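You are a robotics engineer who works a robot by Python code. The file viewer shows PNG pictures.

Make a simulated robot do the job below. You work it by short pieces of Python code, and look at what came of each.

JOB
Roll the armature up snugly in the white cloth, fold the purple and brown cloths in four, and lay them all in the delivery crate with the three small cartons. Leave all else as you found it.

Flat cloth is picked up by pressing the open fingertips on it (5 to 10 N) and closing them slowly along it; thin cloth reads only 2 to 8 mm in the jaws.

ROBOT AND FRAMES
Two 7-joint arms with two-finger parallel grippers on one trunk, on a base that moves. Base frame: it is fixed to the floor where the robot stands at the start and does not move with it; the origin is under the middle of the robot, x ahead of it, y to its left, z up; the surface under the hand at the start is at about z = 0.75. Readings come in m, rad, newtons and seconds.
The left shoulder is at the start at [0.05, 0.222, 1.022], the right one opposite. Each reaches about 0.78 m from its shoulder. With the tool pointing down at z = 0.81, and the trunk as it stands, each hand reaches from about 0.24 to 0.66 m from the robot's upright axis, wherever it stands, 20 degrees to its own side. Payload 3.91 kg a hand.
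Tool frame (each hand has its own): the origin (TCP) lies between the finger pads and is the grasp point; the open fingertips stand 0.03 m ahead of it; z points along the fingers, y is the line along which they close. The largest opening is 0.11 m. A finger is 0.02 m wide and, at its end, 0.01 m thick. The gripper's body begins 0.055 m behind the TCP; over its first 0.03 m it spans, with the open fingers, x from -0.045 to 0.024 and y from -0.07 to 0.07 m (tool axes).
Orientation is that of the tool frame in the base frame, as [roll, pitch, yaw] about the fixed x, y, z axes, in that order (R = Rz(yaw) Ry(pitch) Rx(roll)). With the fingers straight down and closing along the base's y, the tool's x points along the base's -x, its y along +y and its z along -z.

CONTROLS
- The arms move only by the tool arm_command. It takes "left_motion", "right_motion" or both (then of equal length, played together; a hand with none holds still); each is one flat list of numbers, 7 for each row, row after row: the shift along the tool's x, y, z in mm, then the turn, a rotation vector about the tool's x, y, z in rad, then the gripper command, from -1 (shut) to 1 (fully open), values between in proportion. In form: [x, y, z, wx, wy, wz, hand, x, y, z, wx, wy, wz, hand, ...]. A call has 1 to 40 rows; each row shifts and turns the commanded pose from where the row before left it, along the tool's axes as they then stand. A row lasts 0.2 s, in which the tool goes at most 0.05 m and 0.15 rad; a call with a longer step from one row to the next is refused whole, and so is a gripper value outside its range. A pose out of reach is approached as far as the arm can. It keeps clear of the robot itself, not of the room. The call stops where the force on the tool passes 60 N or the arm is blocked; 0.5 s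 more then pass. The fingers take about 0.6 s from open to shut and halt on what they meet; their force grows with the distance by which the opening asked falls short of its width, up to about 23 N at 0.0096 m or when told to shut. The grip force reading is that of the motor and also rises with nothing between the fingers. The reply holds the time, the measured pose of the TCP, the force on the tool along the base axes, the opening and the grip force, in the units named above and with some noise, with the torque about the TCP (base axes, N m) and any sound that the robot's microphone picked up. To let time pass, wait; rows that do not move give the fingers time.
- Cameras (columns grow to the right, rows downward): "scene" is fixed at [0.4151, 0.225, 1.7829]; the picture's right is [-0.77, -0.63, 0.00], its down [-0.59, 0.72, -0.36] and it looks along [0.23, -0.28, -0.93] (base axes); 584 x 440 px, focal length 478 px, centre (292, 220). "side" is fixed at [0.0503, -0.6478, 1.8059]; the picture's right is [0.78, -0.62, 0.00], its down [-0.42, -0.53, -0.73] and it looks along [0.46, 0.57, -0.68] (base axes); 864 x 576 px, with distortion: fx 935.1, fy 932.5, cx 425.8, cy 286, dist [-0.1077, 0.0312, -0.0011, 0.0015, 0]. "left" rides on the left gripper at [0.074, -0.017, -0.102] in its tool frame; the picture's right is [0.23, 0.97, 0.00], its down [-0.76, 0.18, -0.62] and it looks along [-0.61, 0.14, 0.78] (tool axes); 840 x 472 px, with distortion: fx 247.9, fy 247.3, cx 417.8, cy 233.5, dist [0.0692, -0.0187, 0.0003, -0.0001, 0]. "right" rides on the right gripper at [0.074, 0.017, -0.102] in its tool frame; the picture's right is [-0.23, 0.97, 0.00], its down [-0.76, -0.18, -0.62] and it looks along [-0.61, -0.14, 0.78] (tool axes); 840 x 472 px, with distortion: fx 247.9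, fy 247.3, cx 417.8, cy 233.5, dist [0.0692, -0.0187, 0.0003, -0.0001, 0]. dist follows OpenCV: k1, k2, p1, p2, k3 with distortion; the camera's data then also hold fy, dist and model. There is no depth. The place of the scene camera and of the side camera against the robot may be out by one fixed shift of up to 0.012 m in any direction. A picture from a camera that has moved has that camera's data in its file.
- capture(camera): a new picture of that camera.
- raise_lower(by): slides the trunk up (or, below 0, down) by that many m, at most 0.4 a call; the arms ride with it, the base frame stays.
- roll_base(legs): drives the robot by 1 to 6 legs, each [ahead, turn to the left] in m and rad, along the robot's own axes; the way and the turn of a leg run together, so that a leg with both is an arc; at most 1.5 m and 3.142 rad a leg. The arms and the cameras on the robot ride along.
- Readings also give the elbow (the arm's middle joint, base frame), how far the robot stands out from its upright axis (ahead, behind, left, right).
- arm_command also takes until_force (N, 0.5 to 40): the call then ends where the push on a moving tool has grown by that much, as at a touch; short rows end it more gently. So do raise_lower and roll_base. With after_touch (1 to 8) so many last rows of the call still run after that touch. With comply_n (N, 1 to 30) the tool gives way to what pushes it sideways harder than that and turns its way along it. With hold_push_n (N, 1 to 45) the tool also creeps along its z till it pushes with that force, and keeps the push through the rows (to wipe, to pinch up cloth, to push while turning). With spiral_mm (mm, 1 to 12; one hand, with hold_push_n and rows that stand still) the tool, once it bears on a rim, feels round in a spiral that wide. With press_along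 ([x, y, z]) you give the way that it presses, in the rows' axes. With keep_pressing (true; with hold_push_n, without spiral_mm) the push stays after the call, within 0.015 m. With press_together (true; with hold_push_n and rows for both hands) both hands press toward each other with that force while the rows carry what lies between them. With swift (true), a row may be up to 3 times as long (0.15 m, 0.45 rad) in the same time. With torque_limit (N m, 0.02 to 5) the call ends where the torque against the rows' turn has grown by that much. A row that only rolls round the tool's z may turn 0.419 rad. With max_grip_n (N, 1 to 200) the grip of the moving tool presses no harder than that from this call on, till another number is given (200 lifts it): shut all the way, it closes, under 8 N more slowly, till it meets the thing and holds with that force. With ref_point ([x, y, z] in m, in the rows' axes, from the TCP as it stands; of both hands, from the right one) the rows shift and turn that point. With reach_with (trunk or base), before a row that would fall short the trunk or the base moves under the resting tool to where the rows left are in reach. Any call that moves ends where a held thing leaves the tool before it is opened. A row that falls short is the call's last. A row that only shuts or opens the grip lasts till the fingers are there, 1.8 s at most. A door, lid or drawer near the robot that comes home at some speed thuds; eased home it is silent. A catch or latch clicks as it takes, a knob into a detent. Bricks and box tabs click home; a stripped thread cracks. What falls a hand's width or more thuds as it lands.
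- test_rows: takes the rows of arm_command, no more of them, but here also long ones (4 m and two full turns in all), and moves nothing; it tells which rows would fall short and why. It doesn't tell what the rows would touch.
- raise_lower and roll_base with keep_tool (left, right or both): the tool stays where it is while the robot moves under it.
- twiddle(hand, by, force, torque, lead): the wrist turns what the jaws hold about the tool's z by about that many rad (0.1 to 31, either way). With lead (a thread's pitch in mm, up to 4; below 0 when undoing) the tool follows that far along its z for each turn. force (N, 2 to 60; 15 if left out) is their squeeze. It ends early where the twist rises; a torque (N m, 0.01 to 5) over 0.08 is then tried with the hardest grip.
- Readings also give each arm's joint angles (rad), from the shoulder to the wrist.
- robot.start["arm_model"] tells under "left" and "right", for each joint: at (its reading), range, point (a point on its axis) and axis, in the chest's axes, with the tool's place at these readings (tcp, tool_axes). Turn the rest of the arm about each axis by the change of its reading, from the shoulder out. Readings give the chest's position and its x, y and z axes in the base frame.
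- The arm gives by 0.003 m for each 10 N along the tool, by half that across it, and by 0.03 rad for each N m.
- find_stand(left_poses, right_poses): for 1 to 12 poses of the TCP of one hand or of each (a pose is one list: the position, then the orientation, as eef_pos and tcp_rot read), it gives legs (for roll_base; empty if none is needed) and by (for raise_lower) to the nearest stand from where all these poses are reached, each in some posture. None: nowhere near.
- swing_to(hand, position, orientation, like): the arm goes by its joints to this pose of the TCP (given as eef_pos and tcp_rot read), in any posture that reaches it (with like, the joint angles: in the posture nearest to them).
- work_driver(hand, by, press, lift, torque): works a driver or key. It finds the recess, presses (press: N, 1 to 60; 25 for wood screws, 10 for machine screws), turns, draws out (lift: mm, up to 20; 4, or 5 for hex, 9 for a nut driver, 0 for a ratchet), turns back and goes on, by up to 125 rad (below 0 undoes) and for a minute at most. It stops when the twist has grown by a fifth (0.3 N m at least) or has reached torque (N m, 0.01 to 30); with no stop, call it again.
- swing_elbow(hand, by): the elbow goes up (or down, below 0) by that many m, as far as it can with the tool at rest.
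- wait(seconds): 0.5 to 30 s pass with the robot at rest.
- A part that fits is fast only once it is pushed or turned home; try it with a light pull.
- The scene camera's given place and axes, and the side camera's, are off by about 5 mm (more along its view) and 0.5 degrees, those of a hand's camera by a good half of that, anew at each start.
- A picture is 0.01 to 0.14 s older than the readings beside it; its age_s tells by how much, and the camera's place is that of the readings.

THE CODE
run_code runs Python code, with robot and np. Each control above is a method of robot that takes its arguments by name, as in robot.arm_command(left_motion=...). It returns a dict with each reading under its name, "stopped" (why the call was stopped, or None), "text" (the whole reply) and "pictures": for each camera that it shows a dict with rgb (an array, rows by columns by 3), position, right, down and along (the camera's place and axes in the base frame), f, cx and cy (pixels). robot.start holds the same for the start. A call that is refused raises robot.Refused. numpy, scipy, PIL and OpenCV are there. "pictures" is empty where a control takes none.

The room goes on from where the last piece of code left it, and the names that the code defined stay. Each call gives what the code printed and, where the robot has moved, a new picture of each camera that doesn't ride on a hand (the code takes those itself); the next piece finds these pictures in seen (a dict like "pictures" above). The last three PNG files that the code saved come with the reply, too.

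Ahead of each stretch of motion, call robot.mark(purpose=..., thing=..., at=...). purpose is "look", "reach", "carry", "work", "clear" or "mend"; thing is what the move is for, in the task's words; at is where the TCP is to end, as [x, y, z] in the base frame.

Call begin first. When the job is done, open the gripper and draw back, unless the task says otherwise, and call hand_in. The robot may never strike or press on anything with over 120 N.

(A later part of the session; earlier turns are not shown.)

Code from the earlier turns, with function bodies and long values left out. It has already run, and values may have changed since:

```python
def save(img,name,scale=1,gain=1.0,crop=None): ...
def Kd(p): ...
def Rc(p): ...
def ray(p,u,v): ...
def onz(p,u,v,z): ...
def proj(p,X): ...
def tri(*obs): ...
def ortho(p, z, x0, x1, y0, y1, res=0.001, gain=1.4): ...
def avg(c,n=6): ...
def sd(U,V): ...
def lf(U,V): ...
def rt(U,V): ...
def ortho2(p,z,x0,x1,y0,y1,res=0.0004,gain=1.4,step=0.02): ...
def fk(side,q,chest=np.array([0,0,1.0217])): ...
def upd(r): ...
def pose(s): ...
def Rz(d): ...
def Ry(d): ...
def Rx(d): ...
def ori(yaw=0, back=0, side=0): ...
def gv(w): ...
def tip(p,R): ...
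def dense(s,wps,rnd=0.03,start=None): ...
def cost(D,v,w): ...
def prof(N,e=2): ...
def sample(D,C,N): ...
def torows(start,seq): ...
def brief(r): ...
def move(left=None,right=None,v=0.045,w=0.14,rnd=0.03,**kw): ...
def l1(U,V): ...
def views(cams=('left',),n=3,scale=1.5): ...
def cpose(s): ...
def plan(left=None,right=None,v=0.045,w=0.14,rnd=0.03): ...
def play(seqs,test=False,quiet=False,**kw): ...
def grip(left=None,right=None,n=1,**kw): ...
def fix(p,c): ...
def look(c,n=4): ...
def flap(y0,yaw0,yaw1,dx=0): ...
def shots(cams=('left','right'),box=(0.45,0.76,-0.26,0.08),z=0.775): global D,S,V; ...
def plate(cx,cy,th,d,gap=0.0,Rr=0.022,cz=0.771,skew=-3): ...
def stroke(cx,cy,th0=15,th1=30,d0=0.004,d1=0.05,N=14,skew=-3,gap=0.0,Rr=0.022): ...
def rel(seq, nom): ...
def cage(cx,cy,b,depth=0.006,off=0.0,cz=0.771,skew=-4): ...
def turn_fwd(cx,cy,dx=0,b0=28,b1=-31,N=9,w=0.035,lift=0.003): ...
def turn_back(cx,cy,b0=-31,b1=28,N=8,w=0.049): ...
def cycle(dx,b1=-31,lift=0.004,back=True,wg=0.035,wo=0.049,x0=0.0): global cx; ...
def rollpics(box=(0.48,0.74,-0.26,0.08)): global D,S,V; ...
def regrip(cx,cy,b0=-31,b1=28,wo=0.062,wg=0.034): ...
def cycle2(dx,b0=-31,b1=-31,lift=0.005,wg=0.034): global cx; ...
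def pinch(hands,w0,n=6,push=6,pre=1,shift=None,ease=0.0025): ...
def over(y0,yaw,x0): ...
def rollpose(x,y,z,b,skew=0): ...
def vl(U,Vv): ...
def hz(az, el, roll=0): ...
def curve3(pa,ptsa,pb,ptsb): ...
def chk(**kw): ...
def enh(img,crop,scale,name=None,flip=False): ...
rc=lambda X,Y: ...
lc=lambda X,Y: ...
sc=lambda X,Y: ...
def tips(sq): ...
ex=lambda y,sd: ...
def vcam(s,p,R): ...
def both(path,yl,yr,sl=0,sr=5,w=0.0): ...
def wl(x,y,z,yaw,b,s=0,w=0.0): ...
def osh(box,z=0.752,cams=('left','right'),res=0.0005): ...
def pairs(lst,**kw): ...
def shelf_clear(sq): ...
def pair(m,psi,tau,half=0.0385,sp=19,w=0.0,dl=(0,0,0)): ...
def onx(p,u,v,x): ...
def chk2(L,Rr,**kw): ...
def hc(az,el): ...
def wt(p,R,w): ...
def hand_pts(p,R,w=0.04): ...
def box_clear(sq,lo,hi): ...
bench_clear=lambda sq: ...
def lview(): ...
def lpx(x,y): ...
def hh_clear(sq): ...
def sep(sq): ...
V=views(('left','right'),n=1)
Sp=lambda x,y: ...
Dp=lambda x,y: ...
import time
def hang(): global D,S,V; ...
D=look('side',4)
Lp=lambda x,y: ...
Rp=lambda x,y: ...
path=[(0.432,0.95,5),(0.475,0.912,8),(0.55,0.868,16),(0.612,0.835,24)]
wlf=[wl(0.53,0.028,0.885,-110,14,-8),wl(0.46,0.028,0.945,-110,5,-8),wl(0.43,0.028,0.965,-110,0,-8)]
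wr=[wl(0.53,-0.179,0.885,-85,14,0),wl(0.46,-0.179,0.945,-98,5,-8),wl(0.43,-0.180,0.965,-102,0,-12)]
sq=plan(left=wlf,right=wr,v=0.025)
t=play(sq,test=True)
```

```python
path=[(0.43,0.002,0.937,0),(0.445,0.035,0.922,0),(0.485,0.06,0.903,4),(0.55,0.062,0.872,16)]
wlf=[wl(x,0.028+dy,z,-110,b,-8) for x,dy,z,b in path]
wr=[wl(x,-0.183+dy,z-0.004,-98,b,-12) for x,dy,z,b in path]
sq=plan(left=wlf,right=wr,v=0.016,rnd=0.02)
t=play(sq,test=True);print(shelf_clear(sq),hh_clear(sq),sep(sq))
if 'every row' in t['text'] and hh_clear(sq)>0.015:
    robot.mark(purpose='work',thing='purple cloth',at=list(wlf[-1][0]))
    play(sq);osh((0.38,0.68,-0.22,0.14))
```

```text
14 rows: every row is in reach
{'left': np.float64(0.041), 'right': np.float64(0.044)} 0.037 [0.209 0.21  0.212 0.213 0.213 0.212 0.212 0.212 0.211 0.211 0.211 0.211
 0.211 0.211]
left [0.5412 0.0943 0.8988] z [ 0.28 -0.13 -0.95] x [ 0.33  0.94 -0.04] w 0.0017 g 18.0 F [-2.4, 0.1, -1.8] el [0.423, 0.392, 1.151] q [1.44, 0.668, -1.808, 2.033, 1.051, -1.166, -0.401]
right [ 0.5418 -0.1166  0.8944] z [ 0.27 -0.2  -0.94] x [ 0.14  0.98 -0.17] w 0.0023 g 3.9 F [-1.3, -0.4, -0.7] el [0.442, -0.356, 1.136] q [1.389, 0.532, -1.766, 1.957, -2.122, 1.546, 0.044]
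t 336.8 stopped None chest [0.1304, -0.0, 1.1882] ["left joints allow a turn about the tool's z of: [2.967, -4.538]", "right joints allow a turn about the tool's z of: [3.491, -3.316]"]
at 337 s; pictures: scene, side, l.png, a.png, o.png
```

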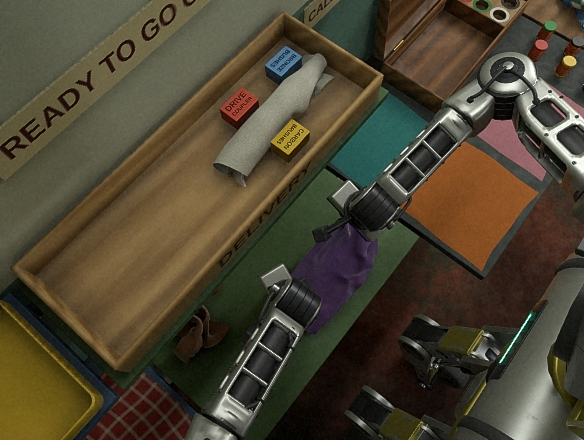

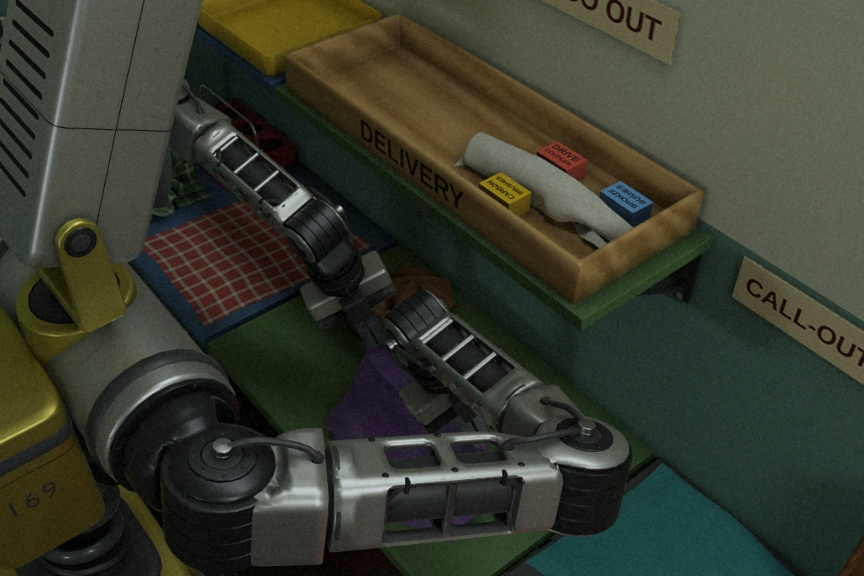

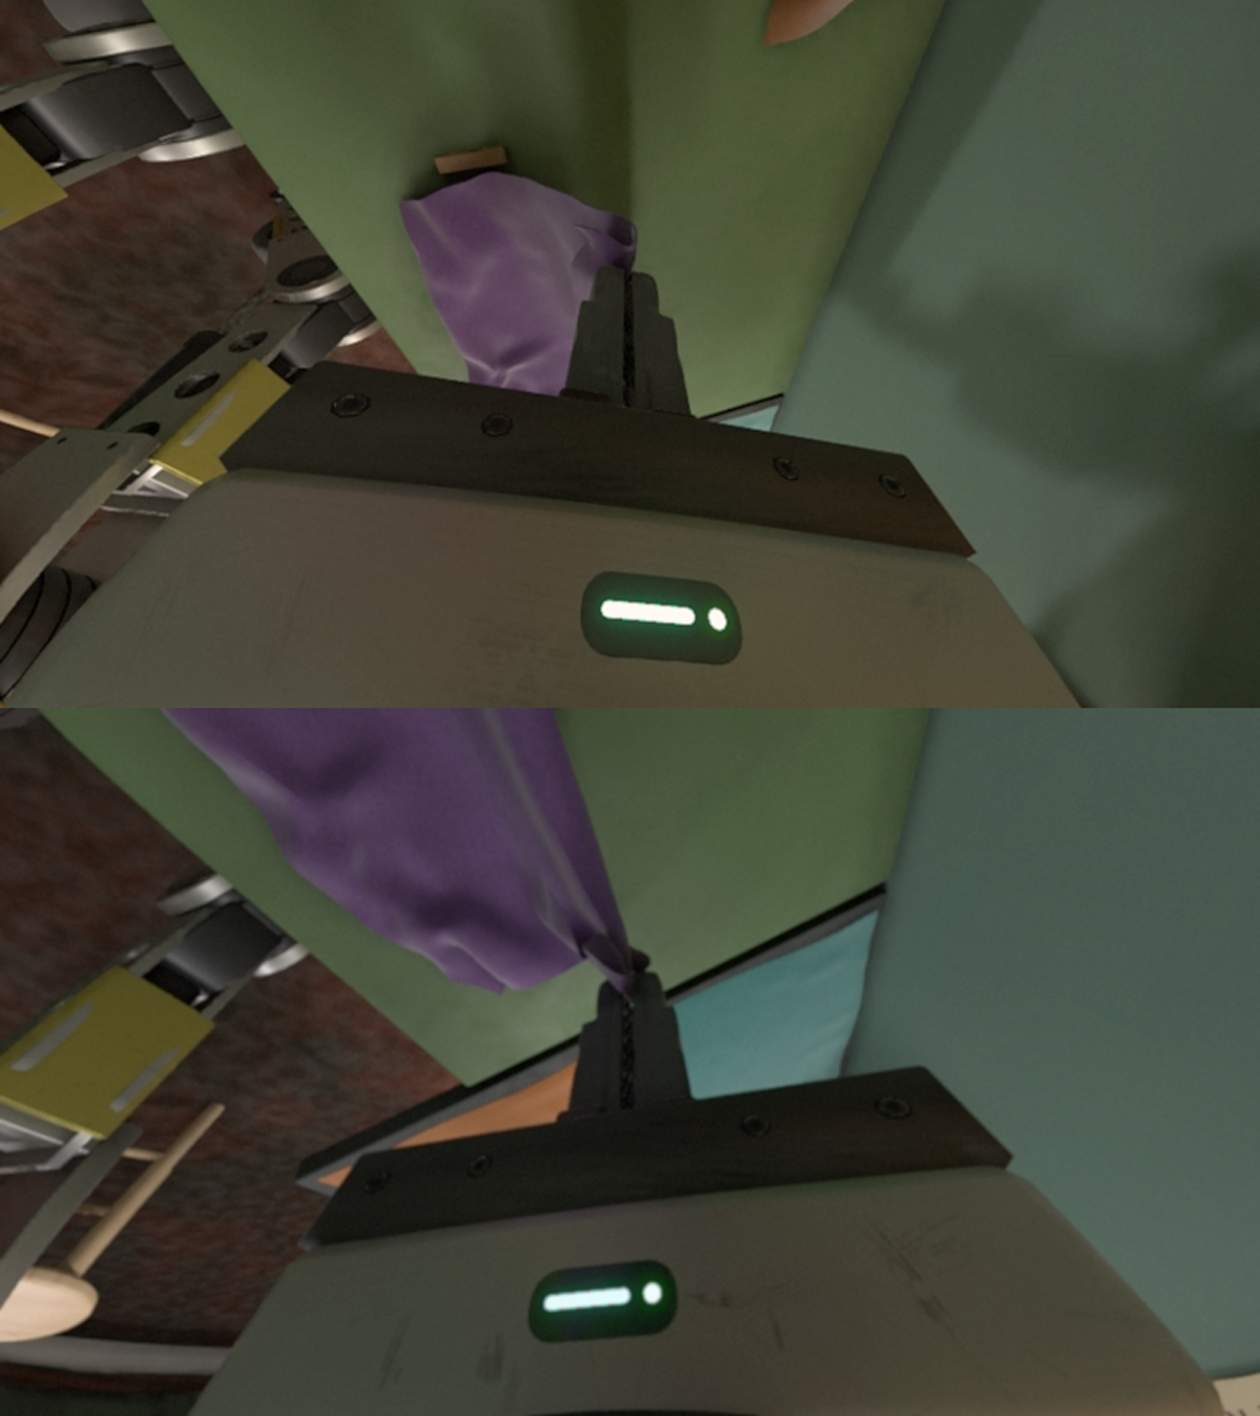

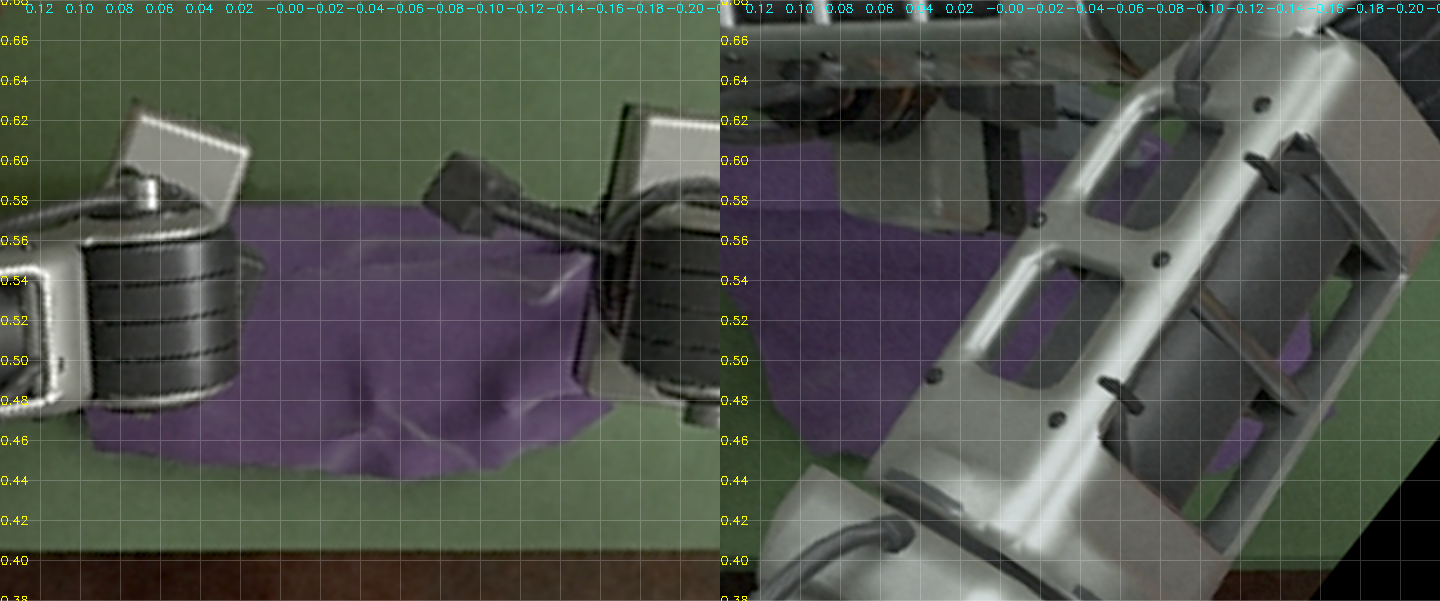

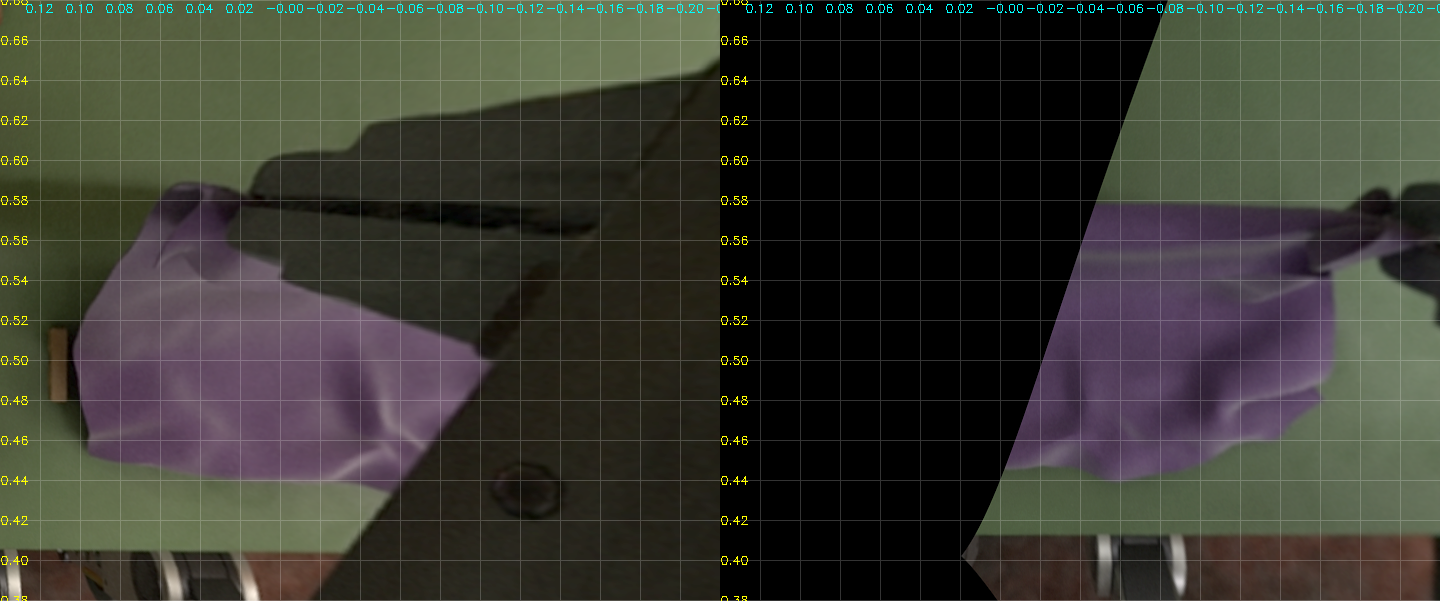

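```python
path=[(0.61,0.06,0.845,25),(0.675,0.055,0.822,32)]
wlf=[wl(x,0.028+dy,z,-110,b,-8) for x,dy,z,b in path]
wr=[wl(x,-0.183+dy,z-0.002,-90,b,-6) for x,dy,z,b in path]
sq=plan(left=wlf,right=wr,v=0.02,rnd=0.02)
t=play(sq,test=True);print(shelf_clear(sq),hh_clear(sq),bench_clear(sq),sep(sq))
if 'every row' in t['text'] and hh_clear(sq)>0.015 and min(shelf_clear(sq).values())>0.015:
    robot.mark(purpose='work',thing='purple cloth',at=list(wlf[-1][0]))
    play(sq);osh((0.44,0.74,-0.22,0.14))
```

```text
9 rows: every row is in reach
{'left': np.float64(0.039), 'right': np.float64(0.042)} 0.044 {'left': 0.099, 'right': 0.098} [0.211 0.211 0.211 0.211 0.211 0.211 0.211 0.211 0.211]
left [0.6592 0.0872 0.8468] z [ 0.53 -0.12 -0.84] x [0.29 0.96 0.05] w 0.0017 g 18.0 F [0.0, 0.4, -0.6] el [0.439, 0.351, 1.111] q [1.304, 0.51, -1.817, 1.616, 0.721, -0.948, -0.41]
right [ 0.6595 -0.127   0.8435] z [ 0.53 -0.09 -0.85] x [ 0.    0.99 -0.1 ] w 0.0023 g 3.5 F [-0.7, -2.1, -2.5] el [0.441, -0.349, 1.115] q [1.321, 0.503, -1.845, 1.606, -2.431, 1.134, -0.164]
t 339.2 stopped None chest [0.1303, -0.0, 1.187] ["left joints allow a turn about the tool's z of: [3.142, -4.538]", "right joints allow a turn about the tool's z of: [3.665, -3.316]"]
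at 339 s; pictures: scene, side, l.png, a.png, o.png
```

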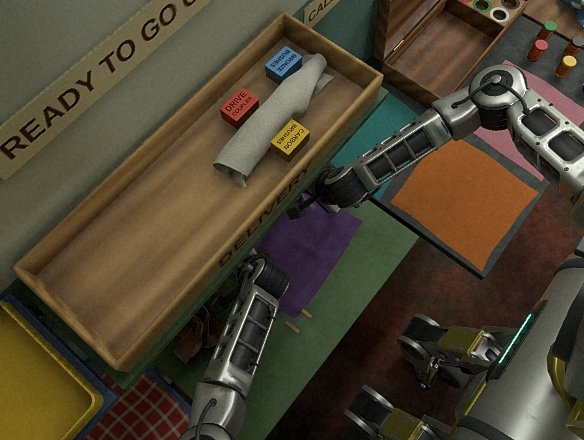

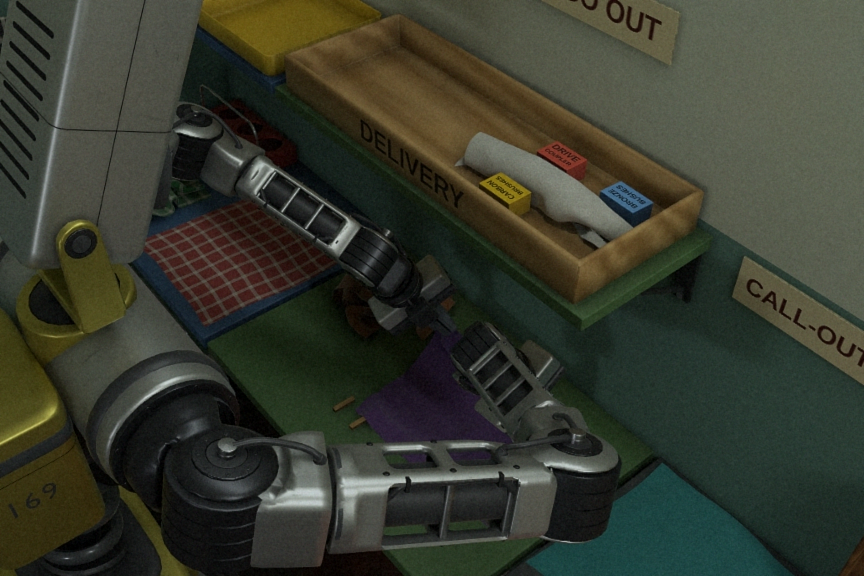

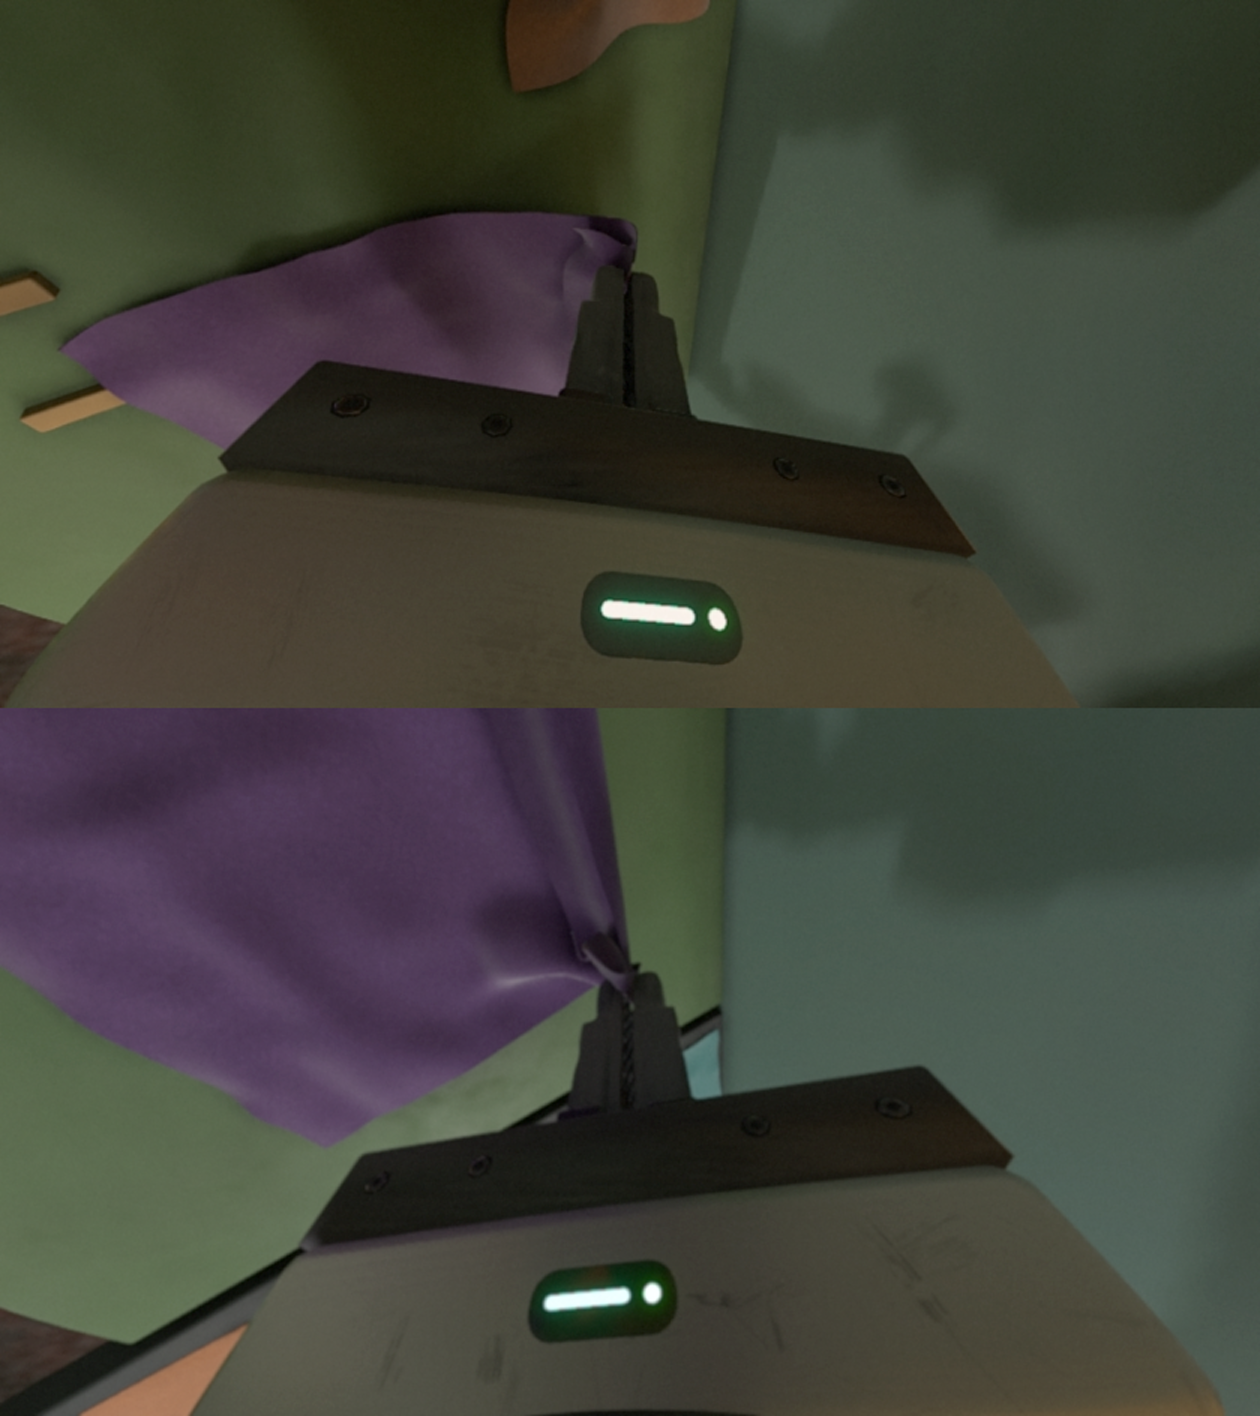

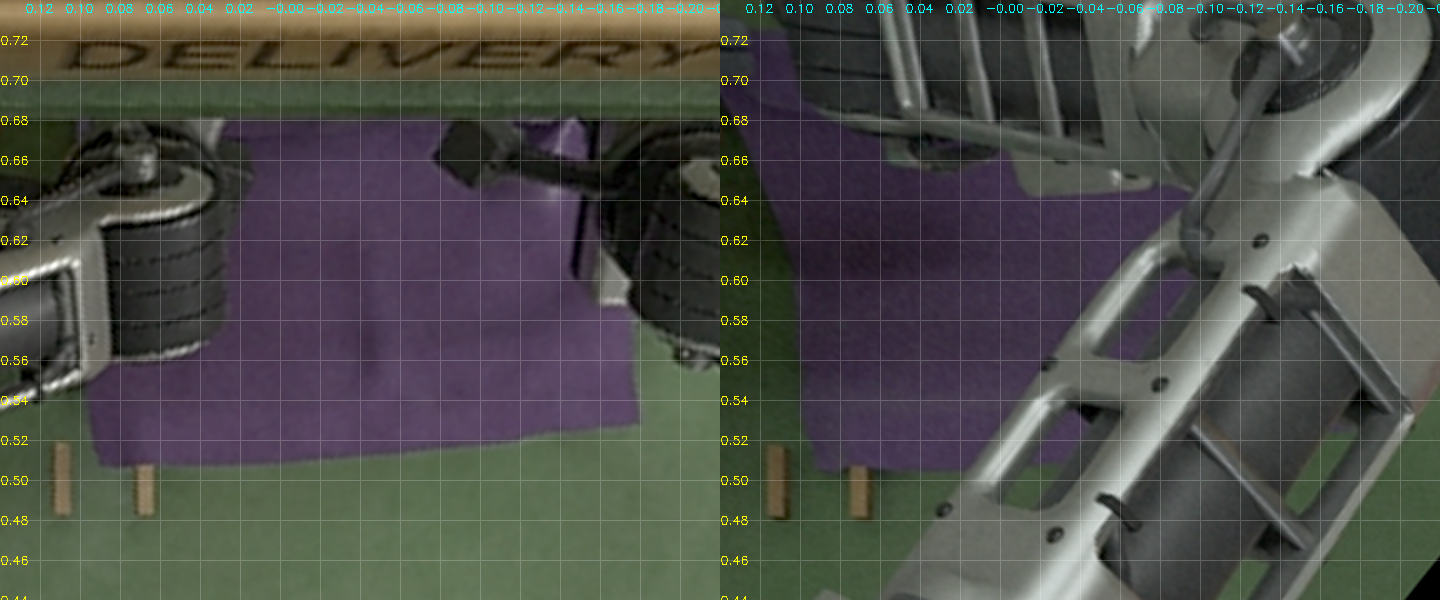

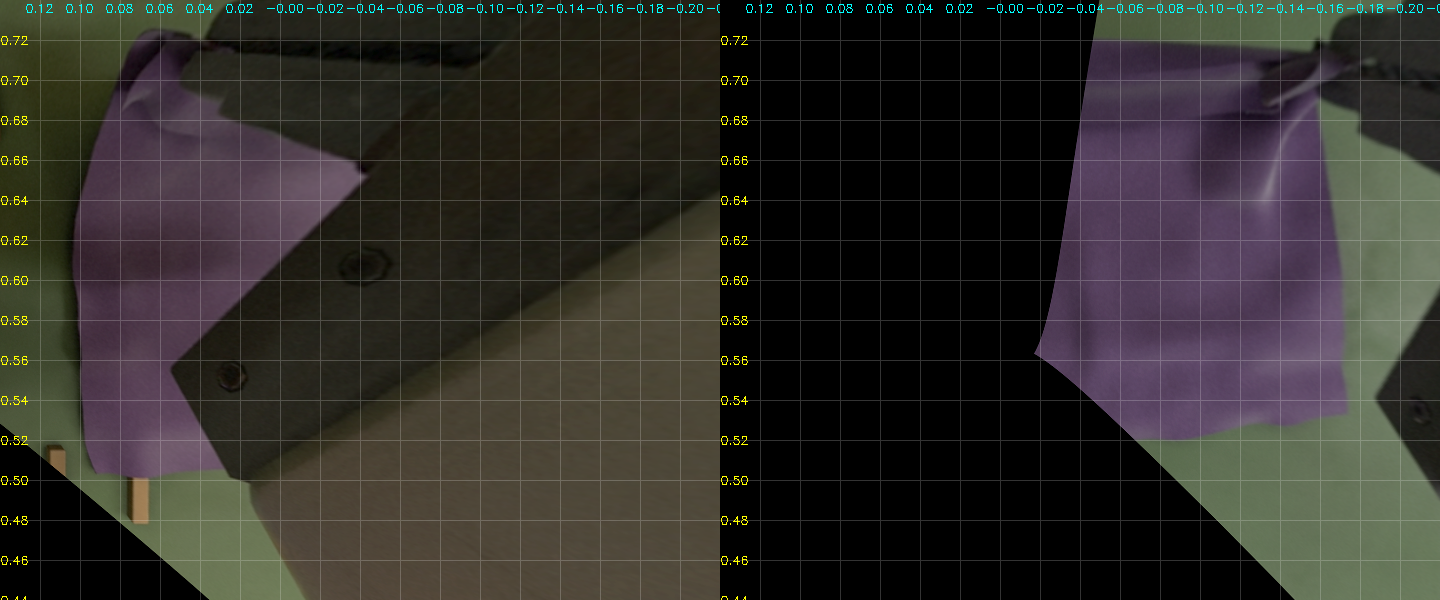

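```python
wlf=[wl(0.65,0.082,0.812,-110,22,-8),wl(0.61,0.080,0.805,-110,10,-8),wl(0.578,0.078,0.79,-110,0,-8)]
wr=[wl(0.665,-0.129,0.803,-88,22,-6),wl(0.64,-0.130,0.794,-85,10,-4),wl(0.612,-0.131,0.787,-80,0,-2)]
sq=plan(left=wlf,right=wr,v=0.015,rnd=0.02,w=0.08)
t=play(sq,test=True);print(shelf_clear(sq),hh_clear(sq),bench_clear(sq),sep(sq))
if 'every row' in t['text'] and hh_clear(sq)>0.015 and min(shelf_clear(sq).values())>0.015:
    robot.mark(purpose='work',thing='purple cloth',at=list(wlf[-1][0]))
    play(sq);osh((0.44,0.74,-0.22,0.14),z=0.757)
```

```text
10 rows: every row is in reach
{'left': np.float64(0.046), 'right': np.float64(0.055)} 0.048 {'left': 0.101, 'right': 0.098} [0.211 0.211 0.212 0.212 0.212 0.212 0.212 0.212 0.212 0.212]
left [0.5778 0.0826 0.8191] z [ 0.   -0.14 -0.99] x [ 0.34  0.93 -0.13] w 0.0017 g 18.4 F [0.8, -0.1, -0.6] el [0.443, 0.341, 1.114] q [1.312, 0.476, -1.813, 1.525, 1.41, -1.082, -0.822]
right [ 0.6118 -0.1308  0.8156] z [-0.   -0.03 -1.  ] x [-0.17  0.98 -0.03] w 0.0023 g 3.2 F [-0.4, -2.0, -2.2] el [0.445, -0.335, 1.109] q [1.295, 0.456, -1.768, 1.37, -1.782, 1.243, -0.764]
t 341.8 stopped None chest [0.1304, -0.0, 1.1883] ["left joints allow a turn about the tool's z of: [2.094, -3.84]", "right joints allow a turn about the tool's z of: [3.84, -2.269]"]
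at 342 s; pictures: scene, side, l.png, a.png, o.png
```

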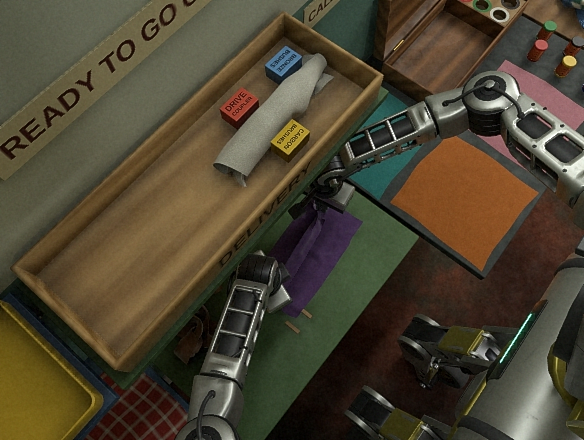

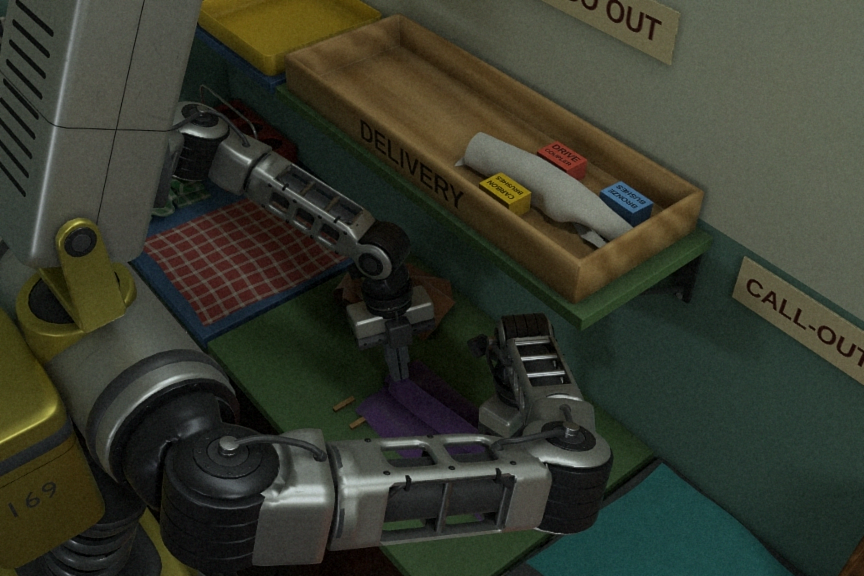

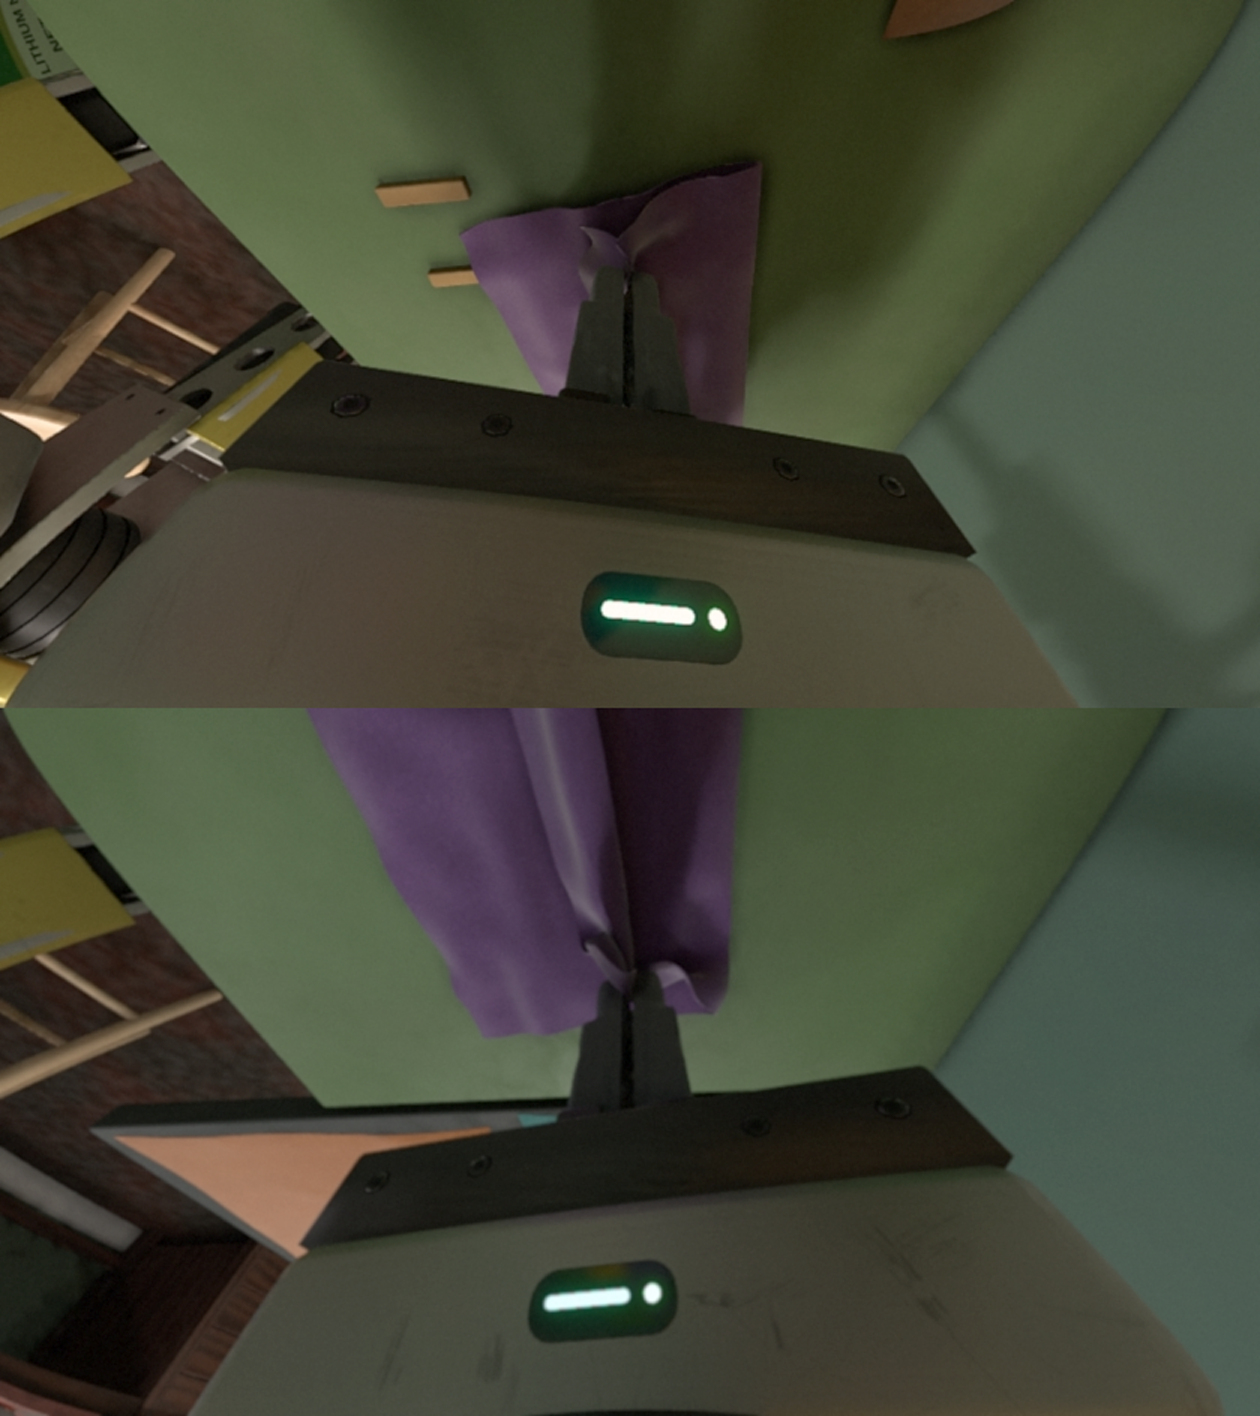

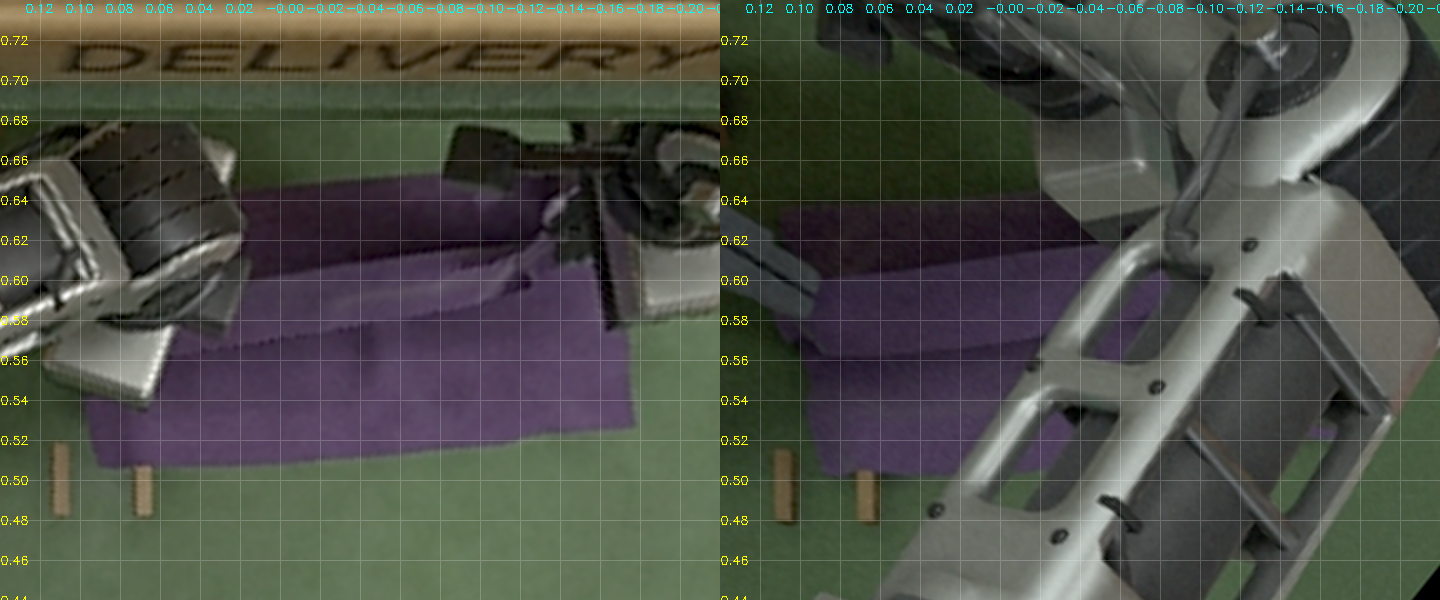

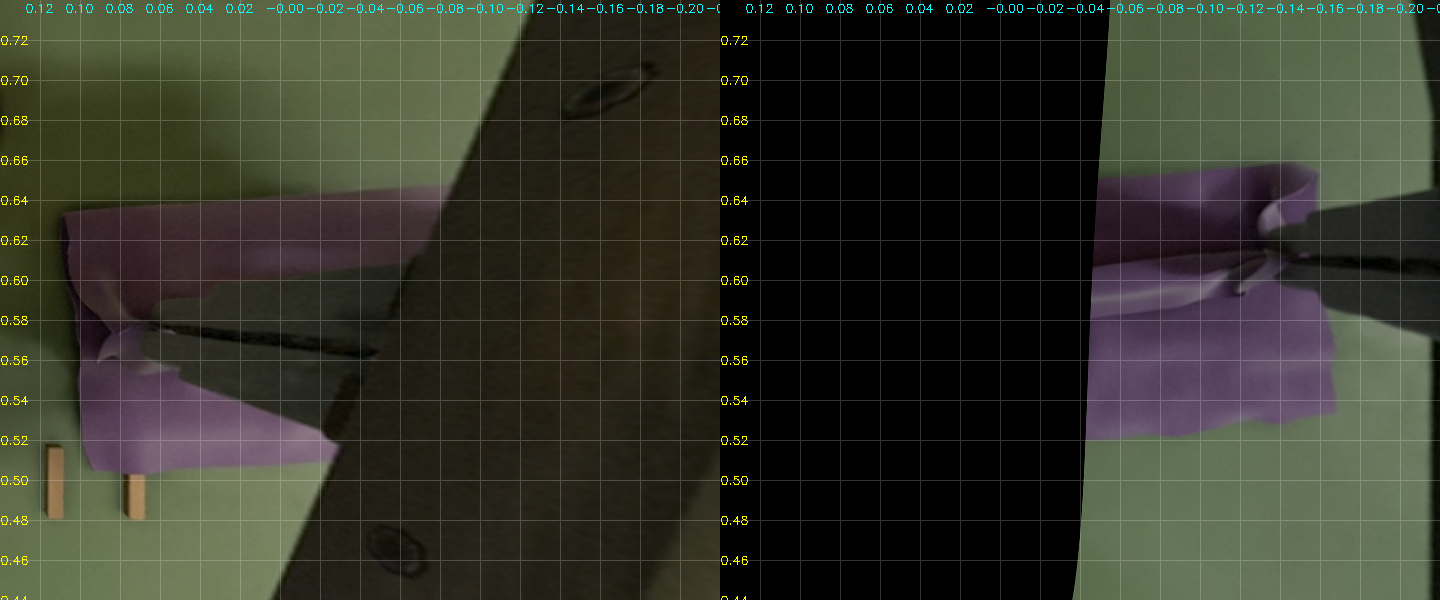

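```python
wlf=[wl(0.555,0.078,0.788,-112,-3,-8),wl(0.541,0.077,0.781,-115,-5,-8),wl(0.543,0.077,0.772,-118,-4,-8),wl(0.550,0.077,0.764,-120,-2,-8)]
wr=[wl(0.588,-0.134,0.787,-76,-3,-2),wl(0.573,-0.136,0.780,-72,-5,-1),wl(0.576,-0.136,0.772,-66,-4,0),wl(0.584,-0.134,0.764,-60,-2,0)]
sq=plan(left=wlf,right=wr,v=0.009,rnd=0.005,w=0.08)
t=play(sq,test=True);print(shelf_clear(sq),hh_clear(sq),bench_clear(sq),sep(sq))
if 'every row' in t['text'] and hh_clear(sq)>0.015 and min(shelf_clear(sq).values())>0.015:
    robot.mark(purpose='work',thing='purple cloth',at=list(wlf[-1][0]))
    play(sq);osh((0.44,0.74,-0.22,0.14),z=0.757)
```

```text
9 rows: every row is in reach
{'left': np.float64(0.057), 'right': np.float64(0.058)} 0.055 {'left': 0.088, 'right': 0.092} [0.212 0.213 0.214 0.215 0.215 0.216 0.215 0.214 0.214]
left [0.5505 0.0817 0.7932] z [-0.03 -0.14 -0.99] x [ 0.5   0.86 -0.14] w 0.0017 g 18.8 F [-2.6, 0.0, 0.3] el [0.438, 0.343, 1.1] q [1.258, 0.483, -1.84, 1.559, 1.375, -1.051, -0.963]
right [ 0.5848 -0.1346  0.7929] z [-0.04  0.   -1.  ] x [-0.5   0.87  0.02] w 0.0023 g 2.9 F [0.6, -1.8, 0.1] el [0.436, -0.348, 1.1] q [1.253, 0.501, -1.792, 1.431, -1.78, 1.187, -1.093]
t 343.9 stopped None chest [0.1302, -0.0, 1.1884] ["left joints allow a turn about the tool's z of: [1.92, -4.014]", "right joints allow a turn about the tool's z of: [4.189, -1.92]"]
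at 344 s; pictures: scene, side, l.png, a.png, o.png
```

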